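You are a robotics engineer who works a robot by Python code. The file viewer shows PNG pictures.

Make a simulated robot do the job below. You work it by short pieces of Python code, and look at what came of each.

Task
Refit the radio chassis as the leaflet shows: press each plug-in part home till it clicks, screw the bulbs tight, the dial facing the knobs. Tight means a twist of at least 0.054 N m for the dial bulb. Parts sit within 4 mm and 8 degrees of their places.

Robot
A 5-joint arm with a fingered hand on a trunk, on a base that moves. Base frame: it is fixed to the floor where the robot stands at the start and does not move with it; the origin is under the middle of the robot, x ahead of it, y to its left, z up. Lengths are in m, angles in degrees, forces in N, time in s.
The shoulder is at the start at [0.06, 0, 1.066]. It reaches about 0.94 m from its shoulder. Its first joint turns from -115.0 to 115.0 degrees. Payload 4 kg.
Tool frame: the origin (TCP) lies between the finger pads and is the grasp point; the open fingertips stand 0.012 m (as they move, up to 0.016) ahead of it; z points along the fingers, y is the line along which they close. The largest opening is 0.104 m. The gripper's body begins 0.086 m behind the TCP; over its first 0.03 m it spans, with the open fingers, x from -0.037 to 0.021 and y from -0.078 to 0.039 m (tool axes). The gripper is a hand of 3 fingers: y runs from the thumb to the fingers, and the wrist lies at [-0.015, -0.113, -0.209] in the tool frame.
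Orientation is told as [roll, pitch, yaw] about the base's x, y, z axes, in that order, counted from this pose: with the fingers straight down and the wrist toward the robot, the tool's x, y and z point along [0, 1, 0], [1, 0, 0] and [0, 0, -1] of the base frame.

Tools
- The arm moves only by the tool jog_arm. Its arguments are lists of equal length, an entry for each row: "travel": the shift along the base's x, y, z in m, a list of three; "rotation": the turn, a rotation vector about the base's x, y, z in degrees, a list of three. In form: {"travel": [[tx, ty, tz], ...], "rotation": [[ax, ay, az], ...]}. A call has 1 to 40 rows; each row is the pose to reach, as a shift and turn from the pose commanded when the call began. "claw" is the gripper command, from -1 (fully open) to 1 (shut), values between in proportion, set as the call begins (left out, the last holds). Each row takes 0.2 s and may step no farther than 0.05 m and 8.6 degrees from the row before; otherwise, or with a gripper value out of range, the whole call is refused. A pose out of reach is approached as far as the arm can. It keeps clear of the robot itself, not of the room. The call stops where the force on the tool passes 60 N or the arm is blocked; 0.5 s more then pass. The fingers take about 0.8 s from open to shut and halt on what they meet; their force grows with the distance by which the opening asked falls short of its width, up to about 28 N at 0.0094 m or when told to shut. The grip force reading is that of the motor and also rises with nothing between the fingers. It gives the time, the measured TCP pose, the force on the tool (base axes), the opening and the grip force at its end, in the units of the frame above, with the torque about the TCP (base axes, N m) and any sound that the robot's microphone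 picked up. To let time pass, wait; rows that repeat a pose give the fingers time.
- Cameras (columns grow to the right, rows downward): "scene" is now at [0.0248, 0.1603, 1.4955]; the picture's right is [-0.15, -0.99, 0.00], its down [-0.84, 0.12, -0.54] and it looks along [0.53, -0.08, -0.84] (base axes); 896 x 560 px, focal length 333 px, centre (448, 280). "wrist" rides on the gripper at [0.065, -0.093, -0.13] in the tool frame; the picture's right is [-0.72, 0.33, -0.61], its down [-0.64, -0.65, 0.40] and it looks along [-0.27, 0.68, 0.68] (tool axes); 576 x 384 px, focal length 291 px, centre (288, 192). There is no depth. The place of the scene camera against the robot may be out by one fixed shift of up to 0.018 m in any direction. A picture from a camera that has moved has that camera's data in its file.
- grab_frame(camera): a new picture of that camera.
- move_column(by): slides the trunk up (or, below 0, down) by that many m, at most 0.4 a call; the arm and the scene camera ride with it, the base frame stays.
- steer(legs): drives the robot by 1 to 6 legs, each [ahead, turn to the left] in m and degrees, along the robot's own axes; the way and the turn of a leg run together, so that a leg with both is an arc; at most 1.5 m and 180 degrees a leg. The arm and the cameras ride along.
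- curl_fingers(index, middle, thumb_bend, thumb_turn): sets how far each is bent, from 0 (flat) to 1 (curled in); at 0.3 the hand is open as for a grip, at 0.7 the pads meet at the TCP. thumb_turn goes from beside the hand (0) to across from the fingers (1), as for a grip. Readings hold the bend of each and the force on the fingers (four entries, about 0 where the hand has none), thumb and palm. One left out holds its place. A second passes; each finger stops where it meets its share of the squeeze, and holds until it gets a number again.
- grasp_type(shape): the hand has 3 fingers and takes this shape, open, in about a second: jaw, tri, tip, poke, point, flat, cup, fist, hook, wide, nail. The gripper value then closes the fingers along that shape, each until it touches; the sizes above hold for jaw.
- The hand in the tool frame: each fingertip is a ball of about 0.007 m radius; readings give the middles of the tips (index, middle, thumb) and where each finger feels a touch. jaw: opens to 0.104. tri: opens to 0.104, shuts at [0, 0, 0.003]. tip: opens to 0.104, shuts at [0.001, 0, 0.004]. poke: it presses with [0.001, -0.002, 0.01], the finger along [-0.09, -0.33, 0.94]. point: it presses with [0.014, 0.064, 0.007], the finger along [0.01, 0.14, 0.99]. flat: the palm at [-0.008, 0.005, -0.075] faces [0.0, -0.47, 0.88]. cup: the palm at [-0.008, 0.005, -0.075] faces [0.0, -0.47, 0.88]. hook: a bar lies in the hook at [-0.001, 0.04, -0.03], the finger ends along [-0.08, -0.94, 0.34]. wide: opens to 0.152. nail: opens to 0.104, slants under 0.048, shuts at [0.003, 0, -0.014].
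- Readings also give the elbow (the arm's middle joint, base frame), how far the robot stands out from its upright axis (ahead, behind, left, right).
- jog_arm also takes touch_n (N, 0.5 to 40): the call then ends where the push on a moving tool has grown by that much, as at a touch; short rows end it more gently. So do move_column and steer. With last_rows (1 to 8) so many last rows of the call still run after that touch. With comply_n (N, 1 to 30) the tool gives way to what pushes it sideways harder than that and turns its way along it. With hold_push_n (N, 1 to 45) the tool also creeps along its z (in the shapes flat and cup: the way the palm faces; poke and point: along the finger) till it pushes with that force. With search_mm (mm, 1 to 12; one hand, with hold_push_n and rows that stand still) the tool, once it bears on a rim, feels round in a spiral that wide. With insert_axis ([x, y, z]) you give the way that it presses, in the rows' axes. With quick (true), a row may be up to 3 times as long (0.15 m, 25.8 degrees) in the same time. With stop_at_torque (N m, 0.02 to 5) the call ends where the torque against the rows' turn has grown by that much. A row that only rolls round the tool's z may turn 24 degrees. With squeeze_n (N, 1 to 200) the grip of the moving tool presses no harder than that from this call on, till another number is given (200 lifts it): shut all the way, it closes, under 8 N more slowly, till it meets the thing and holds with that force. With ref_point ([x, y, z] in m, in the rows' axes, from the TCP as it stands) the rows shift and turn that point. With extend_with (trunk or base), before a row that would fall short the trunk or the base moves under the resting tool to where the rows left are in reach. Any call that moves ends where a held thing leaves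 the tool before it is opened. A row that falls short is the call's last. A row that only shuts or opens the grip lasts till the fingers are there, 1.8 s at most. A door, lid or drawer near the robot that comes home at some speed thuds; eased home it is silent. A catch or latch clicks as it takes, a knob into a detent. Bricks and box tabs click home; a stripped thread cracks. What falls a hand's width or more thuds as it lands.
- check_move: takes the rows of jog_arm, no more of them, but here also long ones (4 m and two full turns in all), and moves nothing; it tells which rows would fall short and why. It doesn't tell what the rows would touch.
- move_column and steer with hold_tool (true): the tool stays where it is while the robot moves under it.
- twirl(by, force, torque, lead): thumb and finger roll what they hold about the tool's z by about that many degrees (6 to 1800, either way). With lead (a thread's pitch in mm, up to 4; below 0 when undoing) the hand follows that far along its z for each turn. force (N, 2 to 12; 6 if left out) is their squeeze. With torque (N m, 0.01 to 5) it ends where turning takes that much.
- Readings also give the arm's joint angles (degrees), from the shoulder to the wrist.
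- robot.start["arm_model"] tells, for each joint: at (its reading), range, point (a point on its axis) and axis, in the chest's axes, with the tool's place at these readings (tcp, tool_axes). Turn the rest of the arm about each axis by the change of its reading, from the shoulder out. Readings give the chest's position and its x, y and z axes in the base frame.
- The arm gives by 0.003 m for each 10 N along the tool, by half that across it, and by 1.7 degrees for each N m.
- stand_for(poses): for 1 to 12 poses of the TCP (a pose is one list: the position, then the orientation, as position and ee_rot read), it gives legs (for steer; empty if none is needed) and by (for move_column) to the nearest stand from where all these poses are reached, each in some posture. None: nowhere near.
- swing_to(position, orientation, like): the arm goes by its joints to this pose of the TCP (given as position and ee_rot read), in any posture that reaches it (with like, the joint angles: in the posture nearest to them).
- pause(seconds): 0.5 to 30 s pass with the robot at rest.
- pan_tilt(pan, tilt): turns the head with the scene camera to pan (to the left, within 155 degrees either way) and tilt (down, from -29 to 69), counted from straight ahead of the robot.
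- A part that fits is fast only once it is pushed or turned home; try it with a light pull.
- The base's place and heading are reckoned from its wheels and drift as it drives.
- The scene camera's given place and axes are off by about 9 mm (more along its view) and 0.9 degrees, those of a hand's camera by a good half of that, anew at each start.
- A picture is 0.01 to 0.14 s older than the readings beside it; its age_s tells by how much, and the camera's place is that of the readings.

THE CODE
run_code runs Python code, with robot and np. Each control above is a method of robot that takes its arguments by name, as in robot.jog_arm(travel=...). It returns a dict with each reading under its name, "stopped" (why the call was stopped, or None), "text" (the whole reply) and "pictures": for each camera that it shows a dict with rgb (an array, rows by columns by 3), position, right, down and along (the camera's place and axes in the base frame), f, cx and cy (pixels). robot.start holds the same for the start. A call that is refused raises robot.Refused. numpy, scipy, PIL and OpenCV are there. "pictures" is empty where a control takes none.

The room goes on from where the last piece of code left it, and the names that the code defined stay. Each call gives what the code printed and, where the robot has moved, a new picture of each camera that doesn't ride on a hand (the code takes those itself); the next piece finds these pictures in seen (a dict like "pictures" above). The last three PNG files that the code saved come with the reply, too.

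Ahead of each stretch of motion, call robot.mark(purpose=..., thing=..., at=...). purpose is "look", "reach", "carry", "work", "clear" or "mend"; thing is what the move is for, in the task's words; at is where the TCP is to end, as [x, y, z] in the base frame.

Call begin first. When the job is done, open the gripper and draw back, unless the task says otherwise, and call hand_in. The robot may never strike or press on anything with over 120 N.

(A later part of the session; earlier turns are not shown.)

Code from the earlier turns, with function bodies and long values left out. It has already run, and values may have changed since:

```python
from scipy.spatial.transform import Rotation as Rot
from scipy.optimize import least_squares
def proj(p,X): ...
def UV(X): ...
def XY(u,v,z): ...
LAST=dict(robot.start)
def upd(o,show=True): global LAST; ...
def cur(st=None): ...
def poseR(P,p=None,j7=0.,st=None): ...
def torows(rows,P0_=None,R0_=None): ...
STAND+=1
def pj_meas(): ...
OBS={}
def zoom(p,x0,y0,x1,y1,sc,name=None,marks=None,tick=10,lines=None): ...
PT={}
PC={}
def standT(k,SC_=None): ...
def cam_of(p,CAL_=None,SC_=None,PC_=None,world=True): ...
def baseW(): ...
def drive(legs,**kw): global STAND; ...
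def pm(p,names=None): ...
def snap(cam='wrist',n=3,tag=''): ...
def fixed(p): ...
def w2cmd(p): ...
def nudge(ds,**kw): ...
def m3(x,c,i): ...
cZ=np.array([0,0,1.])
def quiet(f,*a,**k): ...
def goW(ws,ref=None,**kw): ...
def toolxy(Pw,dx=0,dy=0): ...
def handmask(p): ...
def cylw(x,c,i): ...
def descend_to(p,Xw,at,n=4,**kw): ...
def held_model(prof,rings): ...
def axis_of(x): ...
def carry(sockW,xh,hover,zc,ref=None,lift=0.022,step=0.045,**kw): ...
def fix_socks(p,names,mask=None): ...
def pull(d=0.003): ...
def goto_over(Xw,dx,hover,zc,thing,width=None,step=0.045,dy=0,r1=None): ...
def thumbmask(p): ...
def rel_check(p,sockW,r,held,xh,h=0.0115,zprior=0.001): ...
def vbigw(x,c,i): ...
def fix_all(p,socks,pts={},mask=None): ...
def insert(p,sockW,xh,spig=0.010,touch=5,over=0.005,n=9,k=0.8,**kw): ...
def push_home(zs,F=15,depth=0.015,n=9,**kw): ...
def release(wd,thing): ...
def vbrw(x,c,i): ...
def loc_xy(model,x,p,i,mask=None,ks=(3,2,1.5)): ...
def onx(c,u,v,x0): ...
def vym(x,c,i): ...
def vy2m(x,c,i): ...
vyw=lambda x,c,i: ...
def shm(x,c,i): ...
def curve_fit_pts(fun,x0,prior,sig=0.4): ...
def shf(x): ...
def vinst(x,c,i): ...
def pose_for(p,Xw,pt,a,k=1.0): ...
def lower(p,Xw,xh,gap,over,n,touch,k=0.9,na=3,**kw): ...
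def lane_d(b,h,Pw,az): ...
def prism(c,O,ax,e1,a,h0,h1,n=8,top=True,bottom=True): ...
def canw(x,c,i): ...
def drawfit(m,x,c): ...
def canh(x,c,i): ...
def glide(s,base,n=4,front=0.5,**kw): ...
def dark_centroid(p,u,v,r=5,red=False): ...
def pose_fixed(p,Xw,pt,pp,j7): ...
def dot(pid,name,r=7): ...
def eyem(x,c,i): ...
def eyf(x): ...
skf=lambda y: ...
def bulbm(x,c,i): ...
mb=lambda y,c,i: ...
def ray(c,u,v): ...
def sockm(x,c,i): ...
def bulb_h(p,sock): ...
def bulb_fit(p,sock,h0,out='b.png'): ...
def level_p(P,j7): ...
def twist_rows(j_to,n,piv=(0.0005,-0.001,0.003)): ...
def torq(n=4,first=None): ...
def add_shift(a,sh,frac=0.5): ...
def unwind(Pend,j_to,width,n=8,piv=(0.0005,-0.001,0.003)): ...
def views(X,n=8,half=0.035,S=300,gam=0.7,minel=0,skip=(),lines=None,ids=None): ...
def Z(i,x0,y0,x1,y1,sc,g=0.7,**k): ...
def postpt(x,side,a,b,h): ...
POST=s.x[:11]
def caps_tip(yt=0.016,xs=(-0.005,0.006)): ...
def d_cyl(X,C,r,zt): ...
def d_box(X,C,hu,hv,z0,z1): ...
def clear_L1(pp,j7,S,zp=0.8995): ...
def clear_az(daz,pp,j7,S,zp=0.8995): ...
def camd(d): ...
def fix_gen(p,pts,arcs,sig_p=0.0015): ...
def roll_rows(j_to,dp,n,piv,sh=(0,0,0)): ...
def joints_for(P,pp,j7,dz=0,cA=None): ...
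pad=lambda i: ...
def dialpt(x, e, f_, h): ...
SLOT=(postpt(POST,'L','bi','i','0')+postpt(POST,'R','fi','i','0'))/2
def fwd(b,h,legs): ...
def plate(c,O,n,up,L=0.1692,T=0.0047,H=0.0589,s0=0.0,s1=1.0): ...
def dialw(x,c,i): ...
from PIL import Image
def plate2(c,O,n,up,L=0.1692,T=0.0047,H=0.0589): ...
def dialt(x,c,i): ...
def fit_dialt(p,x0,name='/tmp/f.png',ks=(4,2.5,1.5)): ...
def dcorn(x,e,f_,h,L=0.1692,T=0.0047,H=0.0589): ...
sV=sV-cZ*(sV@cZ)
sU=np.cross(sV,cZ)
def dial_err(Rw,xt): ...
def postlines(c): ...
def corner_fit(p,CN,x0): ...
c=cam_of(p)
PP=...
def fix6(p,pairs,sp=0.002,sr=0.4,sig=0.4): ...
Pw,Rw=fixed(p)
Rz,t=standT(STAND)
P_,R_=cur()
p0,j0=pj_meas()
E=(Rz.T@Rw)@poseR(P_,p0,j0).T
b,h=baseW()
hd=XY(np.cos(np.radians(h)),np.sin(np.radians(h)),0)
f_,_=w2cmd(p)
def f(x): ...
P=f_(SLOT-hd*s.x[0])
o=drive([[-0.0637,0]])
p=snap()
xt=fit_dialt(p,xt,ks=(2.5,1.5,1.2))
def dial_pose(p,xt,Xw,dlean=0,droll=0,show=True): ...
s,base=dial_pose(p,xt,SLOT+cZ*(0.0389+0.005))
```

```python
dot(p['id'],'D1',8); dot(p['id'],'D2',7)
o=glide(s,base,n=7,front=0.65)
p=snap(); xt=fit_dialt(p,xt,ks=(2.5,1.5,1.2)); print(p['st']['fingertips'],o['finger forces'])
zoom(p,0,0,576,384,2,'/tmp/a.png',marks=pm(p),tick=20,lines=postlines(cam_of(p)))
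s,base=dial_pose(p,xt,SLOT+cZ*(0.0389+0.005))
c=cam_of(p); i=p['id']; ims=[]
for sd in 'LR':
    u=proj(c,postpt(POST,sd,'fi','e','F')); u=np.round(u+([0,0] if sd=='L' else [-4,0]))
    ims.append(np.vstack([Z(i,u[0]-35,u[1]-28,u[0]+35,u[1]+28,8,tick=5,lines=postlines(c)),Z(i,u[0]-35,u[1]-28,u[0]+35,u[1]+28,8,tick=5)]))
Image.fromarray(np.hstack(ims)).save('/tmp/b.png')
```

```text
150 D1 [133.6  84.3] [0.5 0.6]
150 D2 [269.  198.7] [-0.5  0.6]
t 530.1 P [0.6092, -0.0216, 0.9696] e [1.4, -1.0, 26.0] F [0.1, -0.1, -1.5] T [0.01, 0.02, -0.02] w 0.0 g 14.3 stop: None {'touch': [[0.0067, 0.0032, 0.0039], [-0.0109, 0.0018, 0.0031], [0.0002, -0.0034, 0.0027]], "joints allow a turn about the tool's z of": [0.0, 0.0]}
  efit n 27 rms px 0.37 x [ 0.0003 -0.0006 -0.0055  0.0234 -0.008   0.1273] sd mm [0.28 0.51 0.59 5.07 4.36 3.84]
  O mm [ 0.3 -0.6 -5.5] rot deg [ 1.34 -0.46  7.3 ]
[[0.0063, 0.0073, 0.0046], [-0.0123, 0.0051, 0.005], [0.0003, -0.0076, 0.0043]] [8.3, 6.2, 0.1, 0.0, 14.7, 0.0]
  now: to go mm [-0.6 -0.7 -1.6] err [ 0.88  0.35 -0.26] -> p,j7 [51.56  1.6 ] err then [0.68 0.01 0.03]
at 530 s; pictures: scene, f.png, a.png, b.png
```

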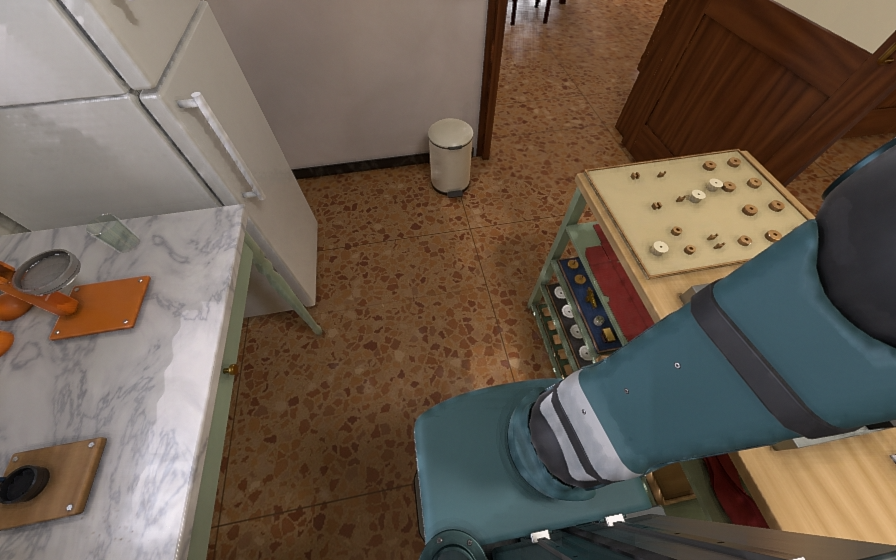

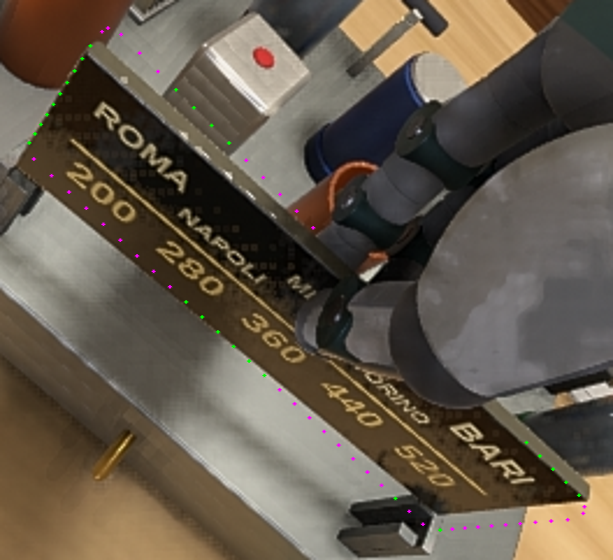

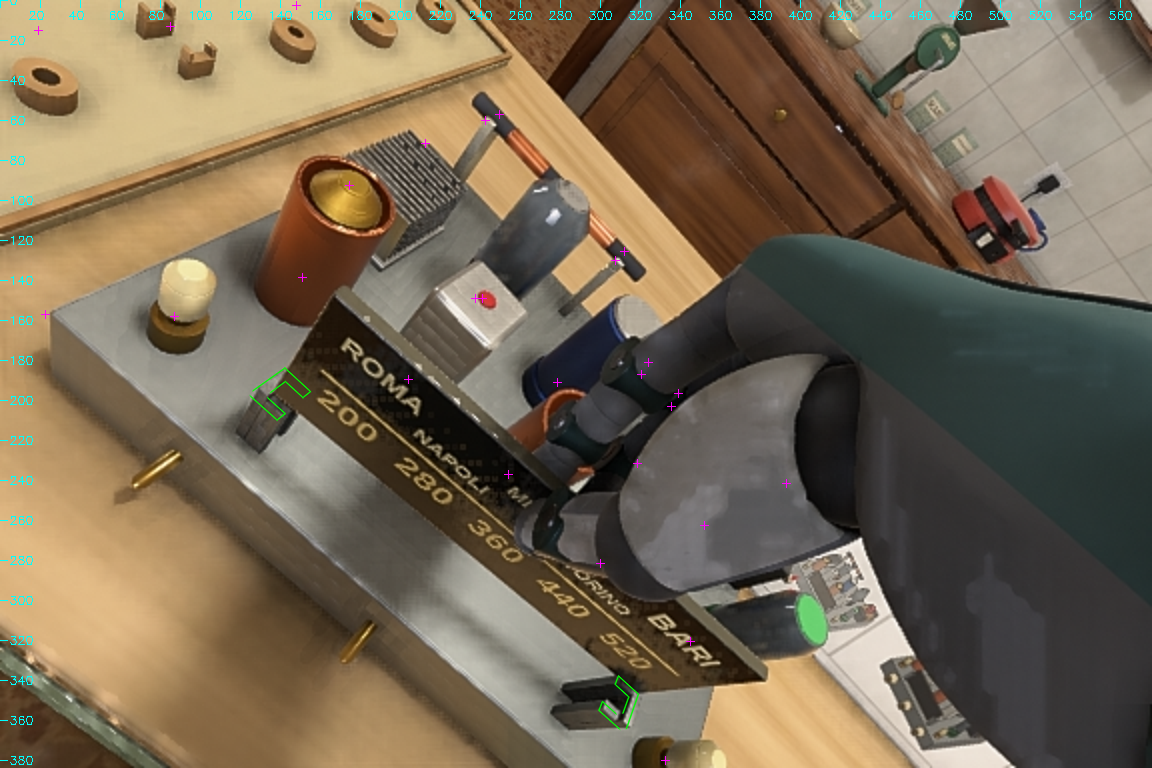

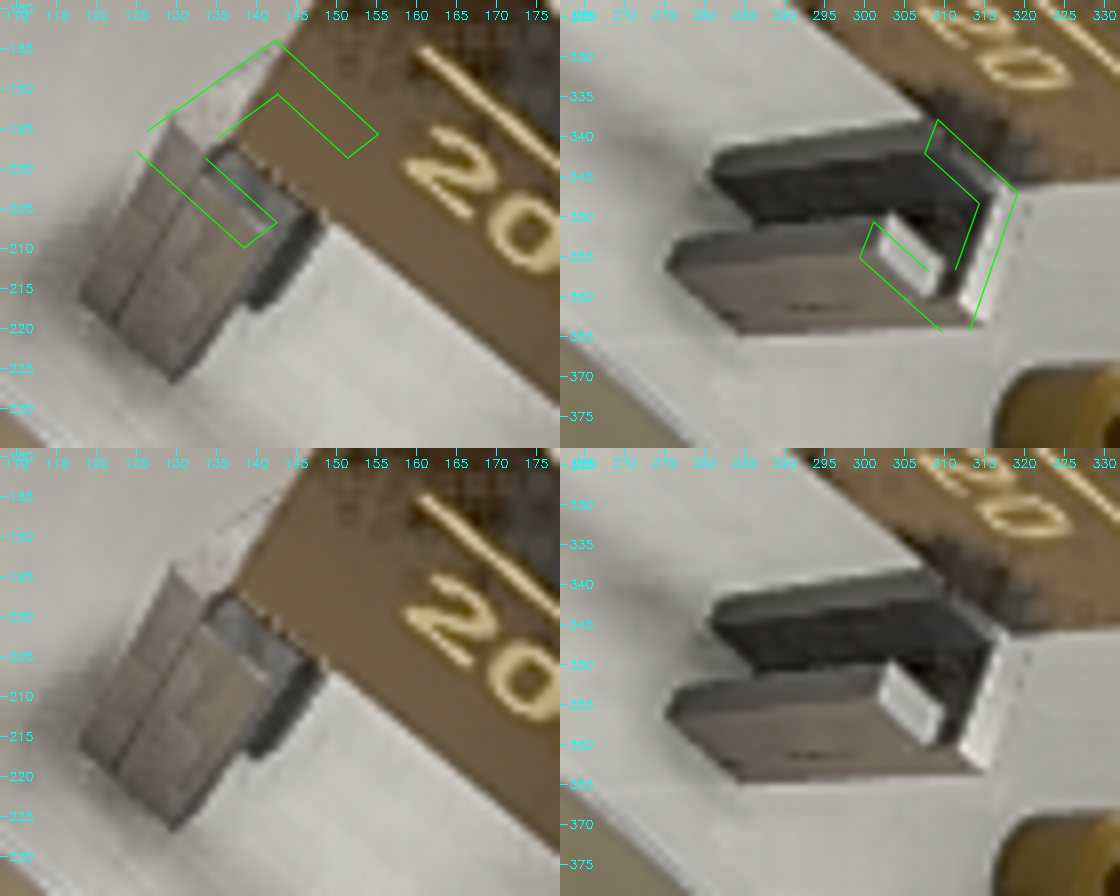

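```python
i=p['id']
a=Z(i,125,135,185,205,8,tick=5); b_=Z(i,305,305,390,355,8,tick=5)
Image.fromarray(a).save('/tmp/a.png'); Image.fromarray(b_).save('/tmp/b.png')
print(p.keys(), p.get('age_s'))
q=snap(); print(q['st']['fingertips'], np.abs(q['rgb'].astype(int)-p['rgb']).mean())
Image.fromarray(q['rgb']).resize((1152,768),Image.LANCZOS).save('/tmp/c.png')
```

```text
dict_keys(['position', 'right', 'down', 'along', 'f', 'cx', 'cy', 'age_s', 'rgb', 'cam', 'st', 'tag', 'id', 'stand', 'dP', 'A']) 0.04
[[0.0063, 0.0073, 0.0046], [-0.0123, 0.0051, 0.005], [0.0003, -0.0076, 0.0043]] 2.117088035300926
at 530 s; pictures: a.png, b.png, c.png
```

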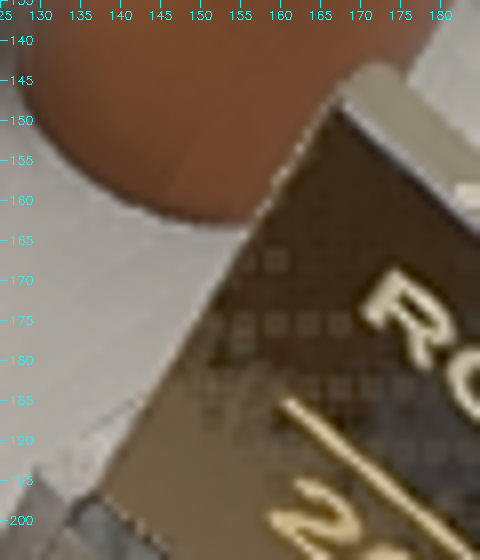

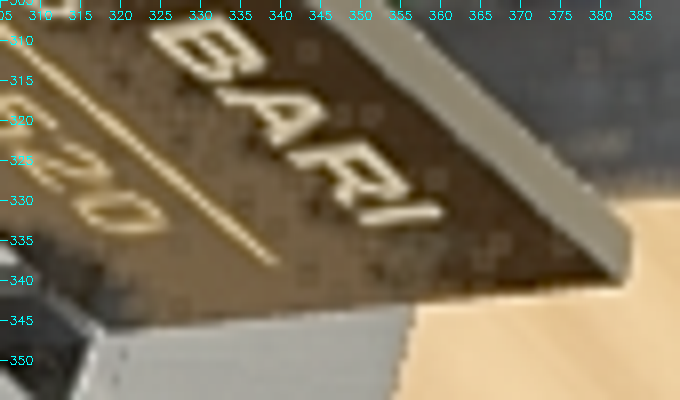

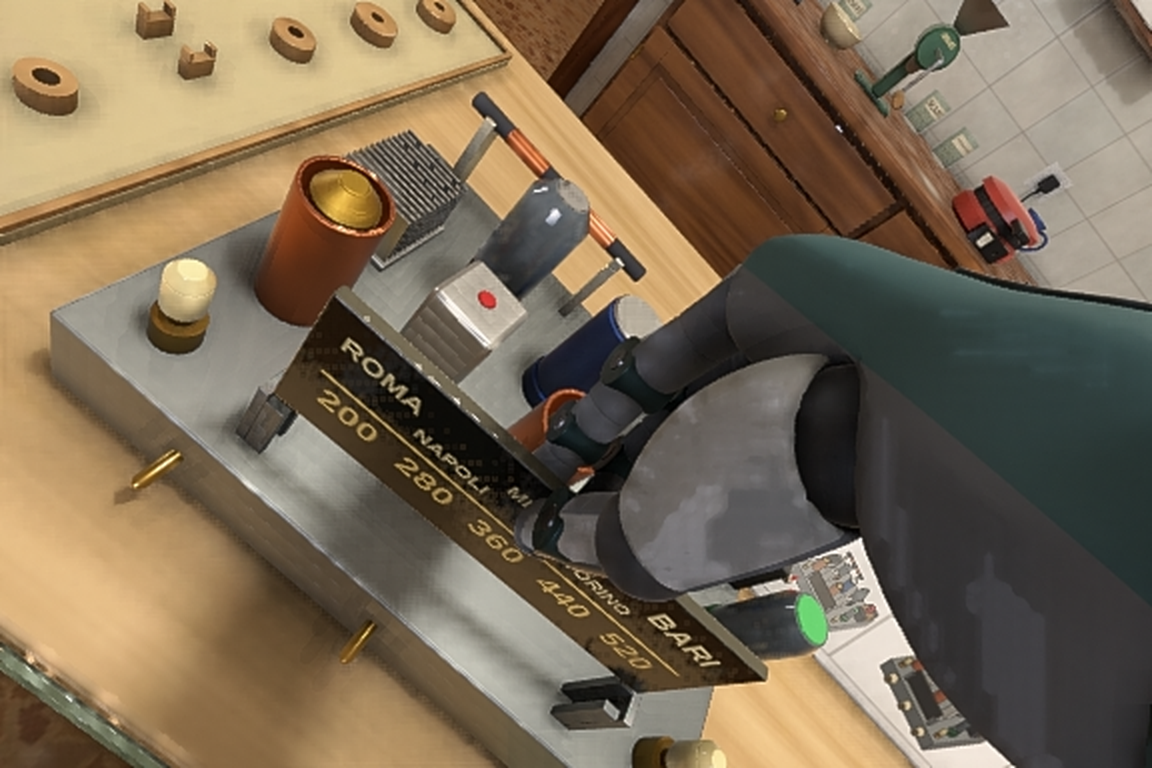

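```python
CN=[((1,-1,0),(137.2,196.5)),((1,-1,1),(167.2,146.7)),((1,1,1),(172.0,142.0)),((-1,-1,0),(318.0,346.4)),((-1,-1,1),(383.2,340.5)),((-1,1,1),(384.0,334.3))]
xt=fit_dialt(p,corner_fit(p,CN,xt),ks=(1.5,1.2))
dot(p['id'],'D1',7)
PP={'L_fo_oB':(postpt(POST,'L','fo','o','B'),(129.3,193.3)),'L_fo_e':(postpt(POST,'L','fo','e','F'),(141.0,208.8)),'L_fo_e0':(postpt(POST,'L','fo','e','0'),(129.5,227.0)),'L_fo_o0':(postpt(POST,'L','fo','o','0'),(117.5,216.2)),
 'R_fo_e':(postpt(POST,'R','fo','e','F'),(301.6,354.4)),'R_fi_e':(postpt(POST,'R','fi','e','F'),(303.3,349.6)),'R_fo_e0':(postpt(POST,'R','fo','e','0'),(274.8,356.5)),'R_fo_o0':(postpt(POST,'R','fo','o','0'),(284.2,365.0)),'R_fo_oB':(postpt(POST,'R','fo','o','B'),(315.3,363.7)),'R_bi_e0':(postpt(POST,'R','bi','e','0'),(280.6,345.8))}
fix6(p,[(X,np.array(uv)) for X,uv in PP.values()]+[(PT['D1'],OBS[(p['id'],'D1')][0])])
def dial_report(p,xt):
    Pw,Rw=fixed(p); 
    for e in(1,-1):
        d=Pw+Rw@dcorn(xt,e,0,0)-SLOT; print('  end',e,'bottom corner rel. slot: u %.1f  v(outwards past wall) %.1f  z over back jaw %.1f'%(d@sU*1e3,(abs(d@sV)-0.0855)*1e3,(d@cZ-0.0389)*1e3))
    print('  err',dial_err(Rw,xt).round(2))
dial_report(p,xt)
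s,base=dial_pose(p,xt,SLOT+cZ*(0.0389+0.005))
```

```text
[-0.7 -0.4 -4.8] [ 0.88 -0.76  3.86] [-0.5 -1.5 -1.1  0.3  1.5  0.7  1.4  1.  -0.7  0.5 -0.2 -1.4  1. ]
  efit n 67 rms px 0.20 x [-0.001  -0.0004 -0.0051  0.0166 -0.0093  0.0628] sd mm [0.17 0.17 0.21 1.92 3.18 2.1 ]
  O mm [-1.  -0.4 -5.1] rot deg [ 0.95 -0.53  3.6 ]
151 D1 [243.7 149.7] [2.7 0.4]
  fix6 mm [-1.2  0.2 -0.9] deg [0.04 0.09 0.23] res [ 0.2  0.7  0.5 -0.2 -0.   0.1  0.   0.3 -0.2  0.  -0.1  0.3  0.1  0.2  0.2  0.2 -0.2 -0.1 -0.5 -0.5 -0.1 -1.3]
  end 1 bottom corner rel. slot: u -5.3  v(outwards past wall) -1.0  z over back jaw 6.4
  end -1 bottom corner rel. slot: u 5.5  v(outwards past wall) -1.1  z over back jaw 3.9
  err [0.82 0.01 3.66]
  now: to go mm [-0.1 -0.  -0.1] err [0.82 0.01 3.66] -> p,j7 [51.71  5.74] err then [3.14 0.03 0.13]
at 530 s; pictures: f.png
```

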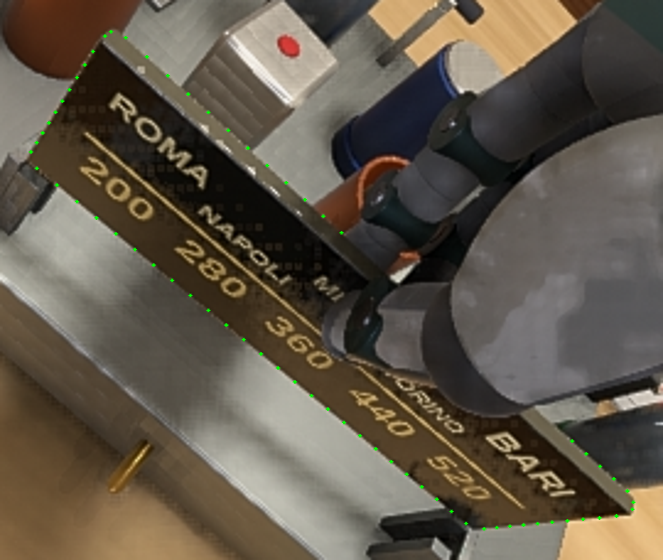

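```python
def dial_pose2(p,xt,e,u,v,z,j7,dlean=0):
    """bottom corner e (1 left, -1 right, 0 middle) at slot coordinates u, v (outwards past the wall), z (over the back jaw), mm"""
    Pw,Rw=fixed(p); f_,dR=w2cmd(p); Rz,t=standT(STAND)
    Xw=SLOT+sU*u*1e-3+(sV*e*(0.0855+v*1e-3) if e else sV*v*1e-3)+cZ*(0.0389+z*1e-3)
    P_,R_=cur(); p0,j0=pj_meas(); R0_=poseR(P_,p0,j0); E=(Rz.T@Rw)@R0_.T; So=f_(Xw); pt=dcorn(xt,e,0,0)
    def f(x):
        R=E@poseR(x[:3],x[3],j7); return np.r_[x[:3]+R@pt-So,1e-3*(dial_err(Rz@R,xt)[1]-dlean)]
    s=np.r_[least_squares(f,np.r_[P_,p0],x_scale=[.001,.001,.001,1]).x,j7]
    R=Rz@E@poseR(s[:3],s[3],j7); P=Pw+Rz@(s[:3]-P_)
    print('  TCP shift',(UV(P-Pw)*1000).round(1),'p,j7',np.round([p0,j0],2),'->',s[3:].round(2),'err',dial_err(R,xt).round(2))
    for e in(1,-1):
        d=P+R@dcorn(xt,e,0,0)-SLOT; print('    end',e,'u %.1f v %.1f z %.1f'%(d@sU*1e3,(abs(d@sV)-0.0855)*1e3,(d@cZ-0.0389)*1e3))
    return s,(P_,p0,j0,R0_)
s,base=dial_pose2(p,xt,-1,-1.8,-1.3,-2.0,4.5)
o=glide(s,base,n=7,front=0.55,touch_n=3)
p=snap(); xt=fit_dialt(p,xt,ks=(3,1.5,1.2)); print(p['st']['fingertips'],o['finger forces'])
def postviews(p,name='/tmp/b.png'):
    c=cam_of(p); i=p['id']; ims=[]
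    for sd in 'LR':
        u=proj(c,postpt(POST,sd,'fi','e','F')); u=np.round(u+([0,0] if sd=='L' else [-4,0]))
        ims.append(np.vstack([Z(i,u[0]-35,u[1]-28,u[0]+35,u[1]+28,8,tick=5,lines=postlines(c)),Z(i,u[0]-35,u[1]-28,u[0]+35,u[1]+28,8,tick=5)]))
    Image.fromarray(np.hstack(ims)).save(name)
postviews(p)
```

```text
TCP shift [-3.9 -1.1 -3.6] p,j7 [51.88  1.99] -> [51.74  4.5 ] err [2.38 0.   1.41]
    end 1 u -5.9 v -0.7 z 5.0
    end -1 u -1.8 v -1.3 z -2.0
t 532.0 P [0.6058, -0.0234, 0.9658] e [2.5, -1.5, 24.0] F [-0.2, 0.0, -1.5] T [0.04, -0.02, -0.01] w 0.0 g 13.9 stop: None {'touch': [[0.0062, 0.0031, 0.0052], [-0.0111, 0.0011, 0.0021], [0.0002, -0.0025, 0.0031]], "joints allow a turn about the tool's z of": [0.0, 0.0]}
  efit n 67 rms px 0.24 x [-0.0012 -0.0005 -0.005   0.0062 -0.0126  0.0913] sd mm [0.18 0.18 0.21 1.95 3.31 2.25]
  O mm [-1.2 -0.5 -5. ] rot deg [ 0.36 -0.72  5.23]
[[0.0066, 0.0071, 0.0047], [-0.0127, 0.0063, 0.0027], [0.0003, -0.0076, 0.0043]] [8.4, 5.7, 0.0, 0.0, 14.2, 0.1]
at 532 s; pictures: scene, f.png, b.png
```

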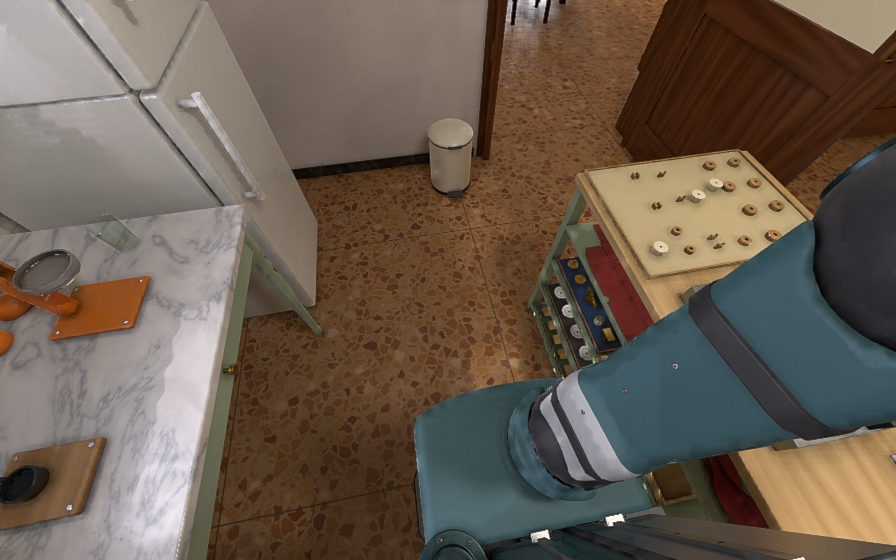

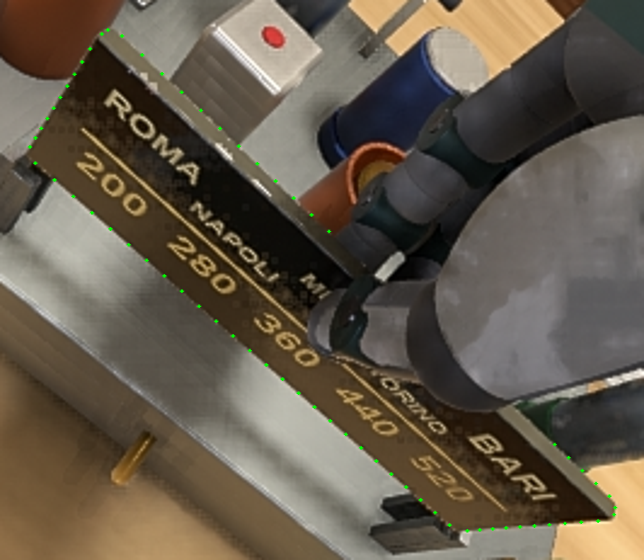

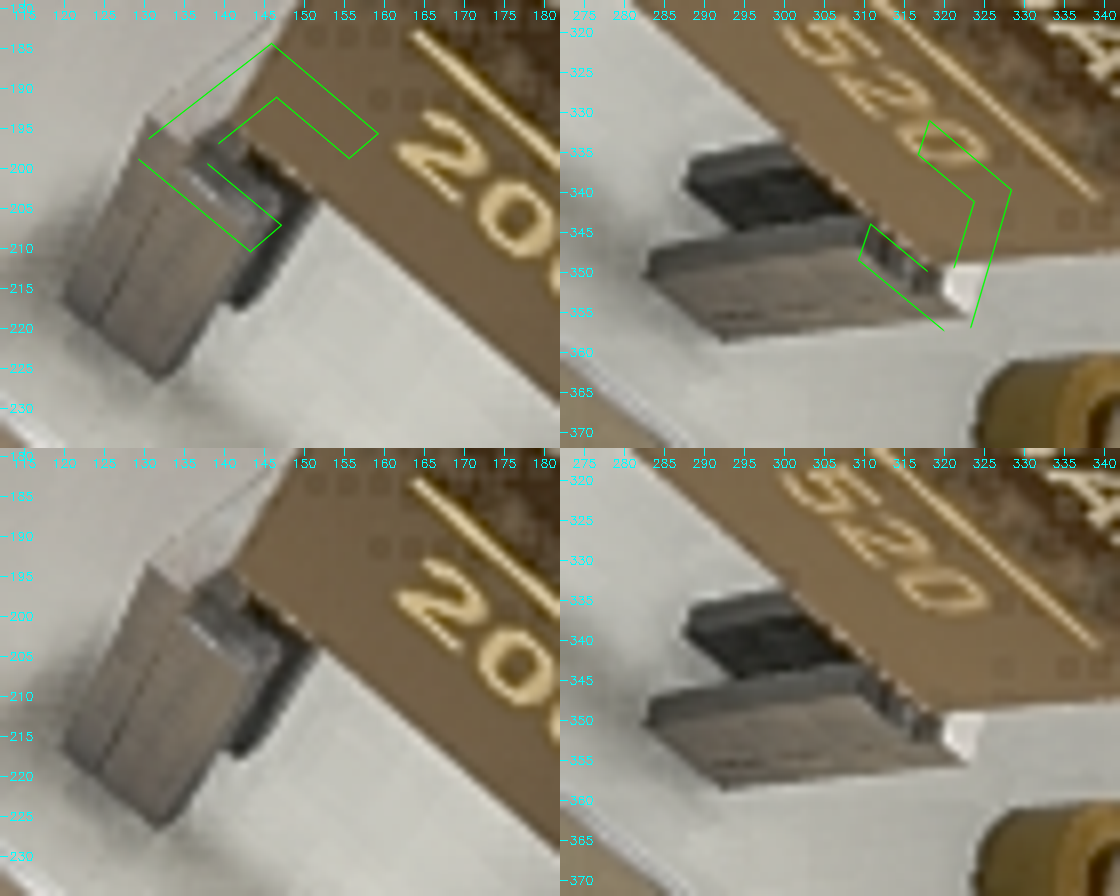

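```python
dot(p['id'],'D1',7)
PP={'L_fo_oB':(postpt(POST,'L','fo','o','B'),(130.3,193.2)),'L_fo_e':(postpt(POST,'L','fo','e','F'),(142.7,208.7)),'L_fo_e0':(postpt(POST,'L','fo','e','0'),(132.0,226.8)),'L_fo_o0':(postpt(POST,'L','fo','o','0'),(119.7,216.3)),
 'R_fo_e':(postpt(POST,'R','fo','e','F'),(309.5,347.3)),'R_fo_e0':(postpt(POST,'R','fo','e','0'),(282.2,350.3)),'R_fo_o0':(postpt(POST,'R','fo','o','0'),(292.3,358.8)),'R_fo_oB':(postpt(POST,'R','fo','o','B'),(323.3,355.6)),'R_bi_e0':(postpt(POST,'R','bi','e','0'),(287.3,339.4))}
fix6(p,[(X,np.array(uv)) for X,uv in PP.values()]+[(PT['D1'],OBS[(p['id'],'D1')][0])])
dial_report(p,xt)
```

```text
153 D1 [243.2 145.2] [ 0.4 -0.8]
  fix6 mm [ 0.6 -1.  -0.2] deg [-0.11  0.41  0.19] res [ 0.3  0.6  0.6 -0.7 -0.1  0.5 -0.3  0.8 -0.5 -0.1  0.2  0.4 -0.  -0.1 -0.3  0.2 -0.1 -0.2  0.1 -1.3]
  end 1 bottom corner rel. slot: u -2.4  v(outwards past wall) -0.9  z over back jaw 4.6
  end -1 bottom corner rel. slot: u -2.2  v(outwards past wall) -1.0  z over back jaw -1.1
  err [ 1.9  -0.56  0.05]
at 532 s; pictures: none, as the robot has not moved
```

```python
ds=[(0.8,0,-0.8),(1.8,0,-1.4),(2.4,0,-2.0),(2.4,0,-3.2),(2.2,0,-4.6),(2.0,0,-6.0),(2.4,0,-7.0),(2.6,0,-8.2),(2.5,0,-9.6),(2.3,0,-11),(2.3,0,-12.5)]
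o=nudge([tuple(np.array(d_)*1e-3) for d_ in ds],touch_n=3)
p=snap(); xt=fit_dialt(p,xt,ks=(3,1.5,1.2)); print(p['st']['fingertips'],o['finger forces'])
postviews(p); dial_report(p,xt)
```

```text
t 534.3 P [0.6072, -0.0224, 0.9606] e [2.5, -1.5, 24.0] F [-0.9, 2.2, 0.2] T [-0.03, -0.01, -0.01] w 0.0 g 14.0 stop: stopped in row 9: the force on the tool changed by as much as was asked; the commanded pose now lies on the row's line, as far along as the tool got {'touch': [[0.0066, 0.0036, 0.004], [-0.0109, 0.0012, 0.0025], [-0.0003, -0.0035, 0.0028]], "joints allow a turn about the tool's z of": [0.0, 0.0], 'stopped in row 9': "the force on the tool changed by as much as was asked; the commanded pose now lies on the row's line, as far along as the tool got"}
  efit n 67 rms px 0.24 x [-0.0006 -0.0005 -0.0052  0.0046 -0.0467  0.0986] sd mm [0.19 0.17 0.21 1.89 3.44 2.3 ]
  O mm [-0.6 -0.5 -5.2] rot deg [ 0.27 -2.68  5.65]
[[0.0066, 0.0071, 0.0047], [-0.0127, 0.0063, 0.0027], [0.0003, -0.0076, 0.0043]] [8.4, 6.4, 0.1, 0.0, 14.6, 0.1]
  end 1 bottom corner rel. slot: u 0.6  v(outwards past wall) -0.9  z over back jaw -2.3
  end -1 bottom corner rel. slot: u -0.8  v(outwards past wall) -0.9  z over back jaw -2.5
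  err [ 0.03 -1.12 -0.48]
at 534 s; pictures: scene, f.png, b.png
```

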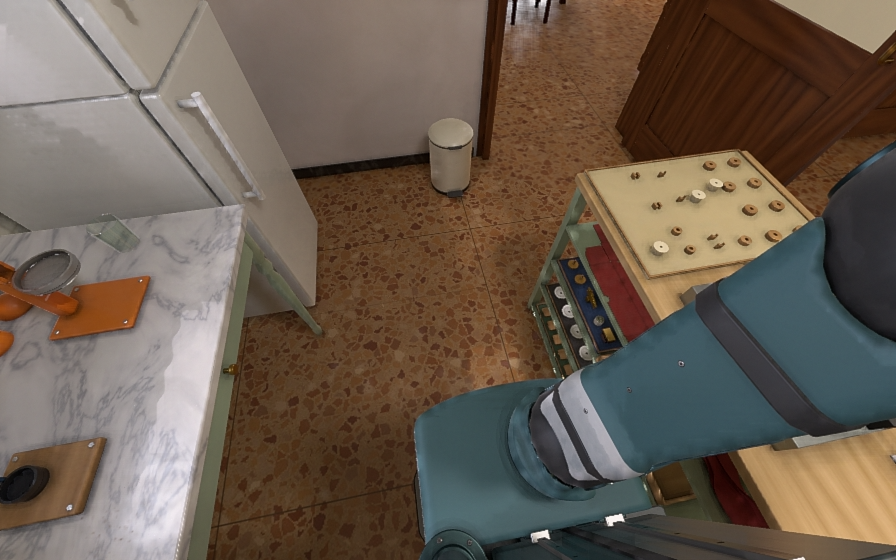

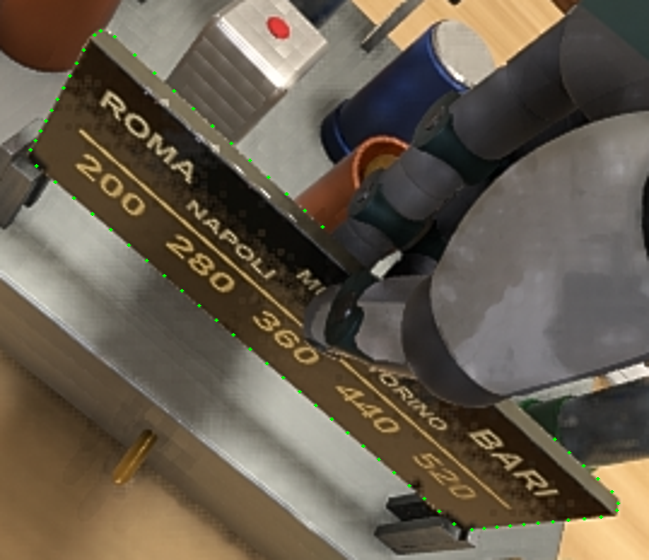

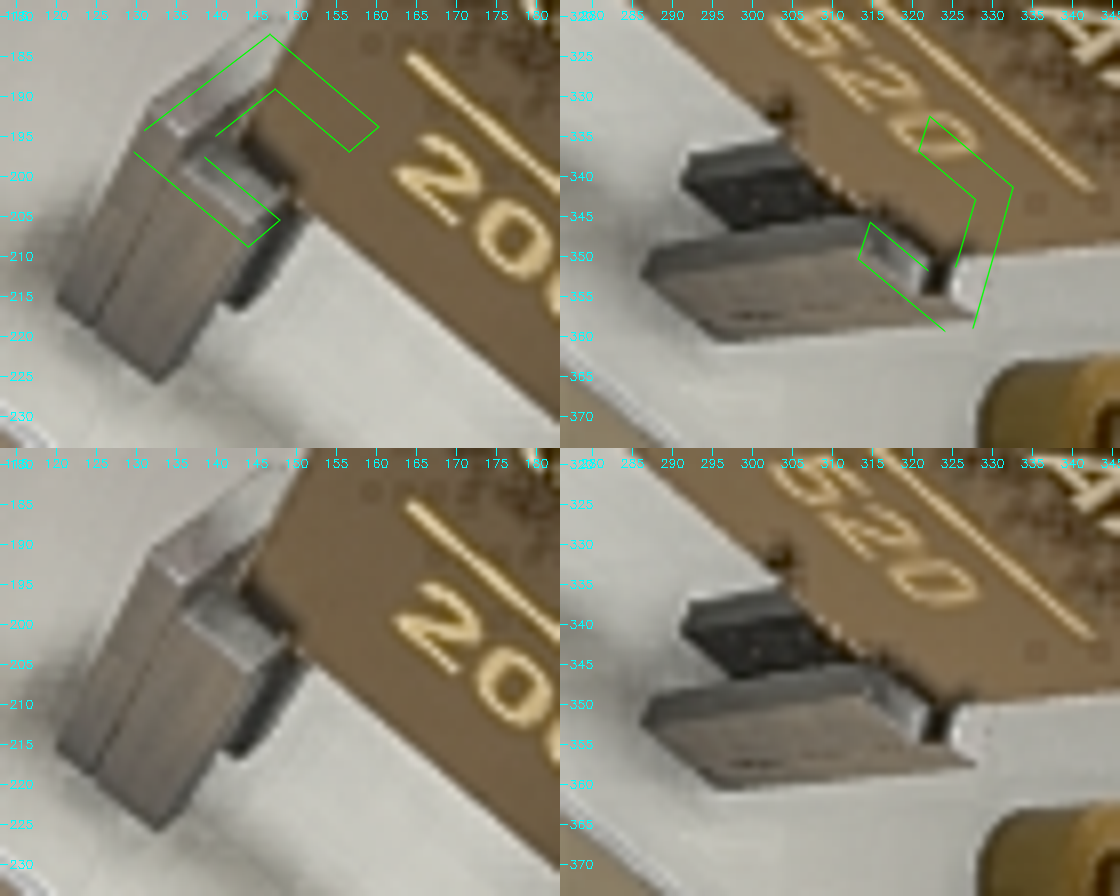

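```python
dot(p['id'],'D1',7)
PP={'L_fo_oB':(postpt(POST,'L','fo','o','B'),(131.7,191.3)),'L_fo_e':(postpt(POST,'L','fo','e','F'),(144.2,206.8)),'L_fo_e0':(postpt(POST,'L','fo','e','0'),(132.8,226.0)),'L_fo_o0':(postpt(POST,'L','fo','o','0'),(119.8,215.7)),
 'R_fo_e':(postpt(POST,'R','fo','e','F'),(313.6,349.0)),'R_fo_e0':(postpt(POST,'R','fo','e','0'),(285.7,352.2)),'R_fo_o0':(postpt(POST,'R','fo','o','0'),(295.6,360.9)),'R_fo_oB':(postpt(POST,'R','fo','o','B'),(328.0,357.5)),'R_bi_e0':(postpt(POST,'R','bi','e','0'),(291.0,341.0))}
fix6(p,[(X,np.array(uv)) for X,uv in PP.values()]+[(PT['D1'],OBS[(p['id'],'D1')][0])])
dial_report(p,xt)
c=cam_of(p); Pw,Rw=fixed(p)
dl=[(proj(c,np.array([Pw+Rw@dcorn(xt,*k) for k in [(1,-1,1),(1,-1,0),(-1,-1,0),(-1,-1,1)]])),(255,0,255))]
i=p['id']
a=Z(i,125,180,160,212,16,tick=5,lines=postlines(c)+dl); b_=Z(i,303,332,338,364,16,tick=5,lines=postlines(c)+dl)
a2=Z(i,125,180,160,212,16,tick=5); b2=Z(i,303,332,338,364,16,tick=5)
Image.fromarray(np.vstack([np.hstack([a,b_]),np.hstack([a2,b2])])).save('/tmp/a.png')
print(UV(np.array(LAST['force'])))
```

```text
154 D1 [246.6 142.6] [ 0.9 -0.7]
  fix6 mm [-0.5 -0.7 -0.7] deg [-0.11  0.14  0.18] res [ 0.1  0.5  0.5 -0.3 -0.1  0.5  0.2  0.4 -0.2 -0.   0.1  0.4  0.2 -0.2 -0.3  0.2 -0.5 -0.1  0.  -1.2]
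  end 1 bottom corner rel. slot: u -0.5  v(outwards past wall) -1.7  z over back jaw -3.3
  end -1 bottom corner rel. slot: u -1.4  v(outwards past wall) -0.1  z over back jaw -3.2
  err [-0.07 -0.98 -0.3 ]
[-0.0684  2.376   0.2   ]
at 534 s; pictures: a.png
```

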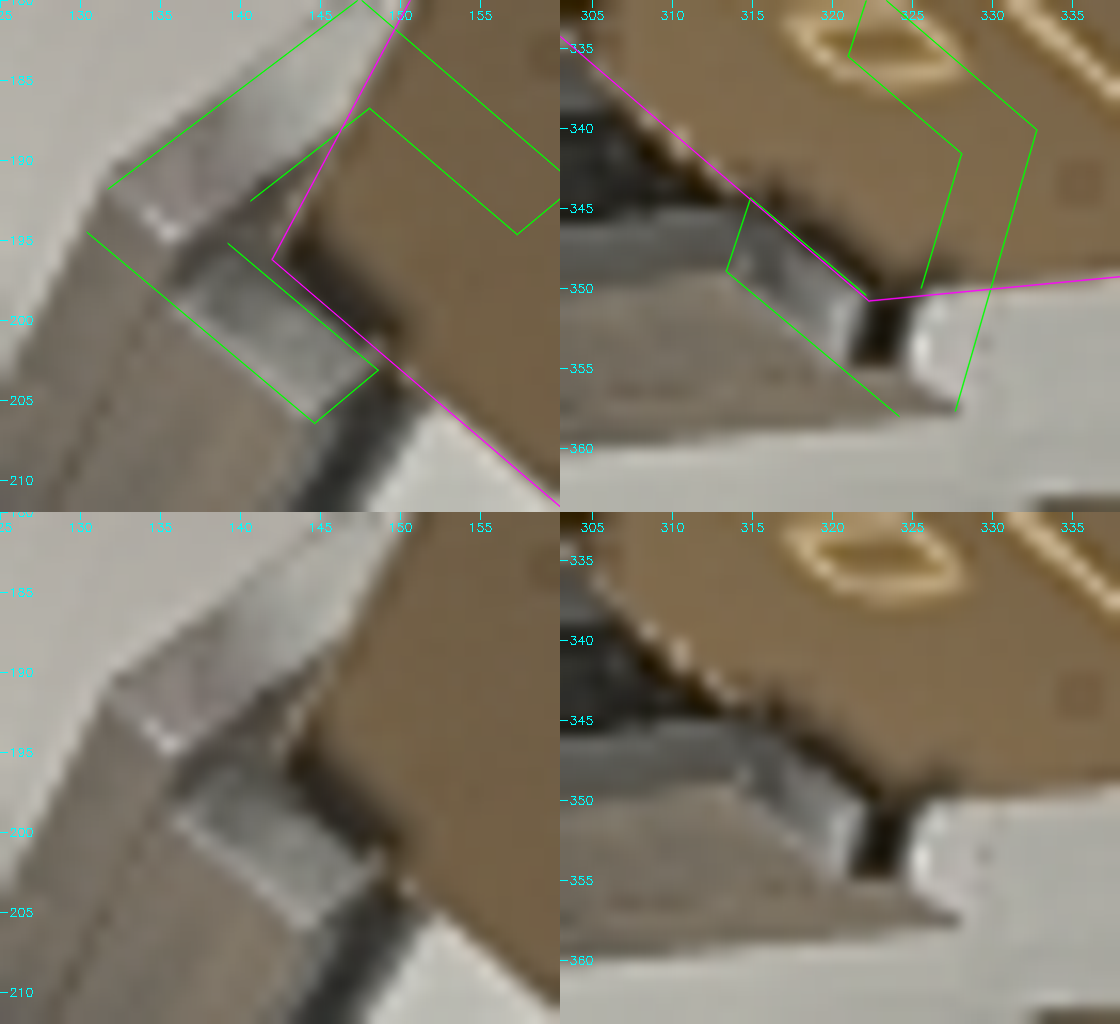

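```python
ds=[(1.0,0.6,0.7),(2.2,1.2,0.9),(3.0,1.3,0.5),(3.0,1.3,-0.8),(2.8,1.3,-2.2),(2.5,1.3,-4),(2.3,1.3,-6),(2.3,1.3,-8.5),(2.3,1.3,-11)]
o=nudge([tuple(np.array(d_)*1e-3) for d_ in ds],touch_n=5)
print(UV(np.array(o['force'])))
p=snap(); xt=fit_dialt(p,xt,ks=(3,1.5,1.2)); print(p['st']['fingertips'],o['finger forces'])
postviews(p); dial_report(p,xt)
```

```text
t 536.4 P [0.6105, -0.0211, 0.958] e [2.6, -1.5, 24.0] F [-1.2, 2.9, 0.5] T [-0.01, 0.04, 0.01] w 0.0 g 13.7 stop: stopped in row 8: the force on the tool changed by as much as was asked; the commanded pose now lies on the row's line, as far along as the tool got {'touch': [[0.006, 0.0029, 0.0034], [-0.0109, 0.001, 0.0026], [-0.0004, -0.0018, 0.0029]], "joints allow a turn about the tool's z of": [0.0, 0.0], 'stopped in row 8': "the force on the tool changed by as much as was asked; the commanded pose now lies on the row's line, as far along as the tool got"}
[-0.1029  3.1368  0.5   ]
  efit n 67 rms px 0.22 x [-0.0005  0.0001 -0.0056  0.0511 -0.0629  0.1072] sd mm [0.19 0.16 0.2  1.93 3.3  2.33]
  O mm [-0.5  0.1 -5.6] rot deg [ 2.93 -3.61  6.14]
[[0.0055, 0.0081, 0.0034], [-0.0127, 0.0063, 0.0027], [0.0003, -0.0072, 0.0031]] [8.6, 6.9, 0.0, 0.1, 15.7, 0.0]
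  end 1 bottom corner rel. slot: u 1.2  v(outwards past wall) -0.4  z over back jaw -6.1
  end -1 bottom corner rel. slot: u -1.6  v(outwards past wall) -1.4  z over back jaw -3.4
  err [-0.87  1.57 -0.95]
at 536 s; pictures: scene, f.png, b.png
```

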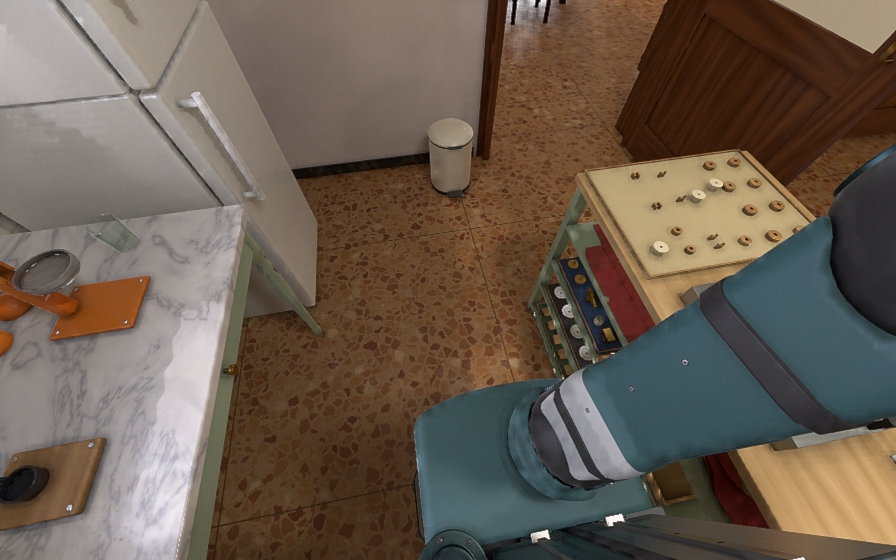

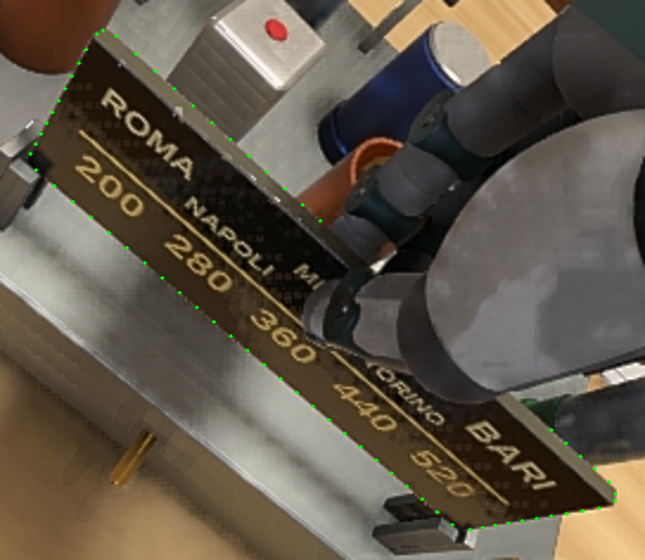

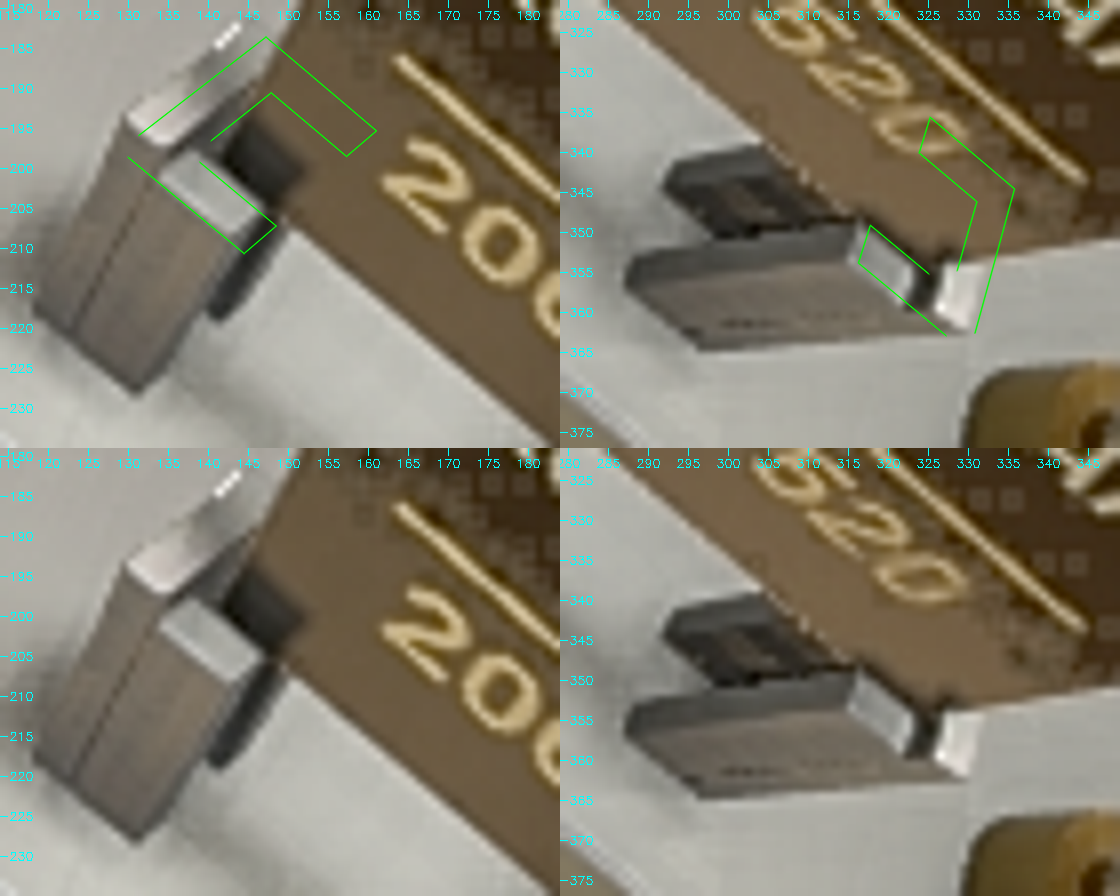

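```python
def nudgej(ds,**kw):
    """rows (dU,dV,dz in mm, dp, dj7 in deg), cumulative"""
    P_,R_=cur(); p0,j0=pj_meas(); R0_=poseR(P_,p0,j0); Rz,t=standT(STAND)
    rows=[]
    for d in ds:
        P=P_+Rz.T@XY(*(np.array(d[:3])*1e-3)); rows.append((P,poseR(P,p0+d[3],j0+d[4])))
    o=upd(robot.jog_arm(**torows(rows,P_,R0_),**kw)); print('  F bench',UV(np.array(o['force'])).round(1),o['finger forces'],'HEARD',o.get('heard')); return o
o=nudgej([(0,1.2,0.8,0,-0.8),(0.3,2.4,1.4,0,-1.7),(0.8,3.2,1.6,0,-2.4),(1.0,3.2,1.6,0,-2.4)])
p=snap(); xt=fit_dialt(p,xt,ks=(3,1.5,1.2))
postviews(p); dial_report(p,xt)
```

```text
t 537.6 P [0.6085, -0.0184, 0.9594] e [1.4, -0.9, 26.2] F [-0.4, 0.0, -1.2] T [0.03, 0.01, -0.04] w 0.0 g 14.3 stop: None {'touch': [[0.0057, 0.0034, 0.0029], [-0.0117, 0.0011, 0.003], [-0.001, -0.0015, 0.0027]], "joints allow a turn about the tool's z of": [0.0, 0.0]}
  F bench [-0.4  0.1 -1.2] [9.2, 5.7, 0.1, 0.0, 15.2, 0.1] HEARD None
  efit n 67 rms px 0.23 x [-0.0008  0.0002 -0.0052  0.0501 -0.0575  0.1295] sd mm [0.18 0.16 0.19 1.94 3.18 2.32]
  O mm [-0.8  0.2 -5.2] rot deg [ 2.87 -3.29  7.42]
  end 1 bottom corner rel. slot: u 0.8  v(outwards past wall) -0.9  z over back jaw -6.5
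  end -1 bottom corner rel. slot: u 0.6  v(outwards past wall) -1.0  z over back jaw -0.7
  err [-1.94  1.78 -0.08]
at 538 s; pictures: scene, f.png, b.png
```

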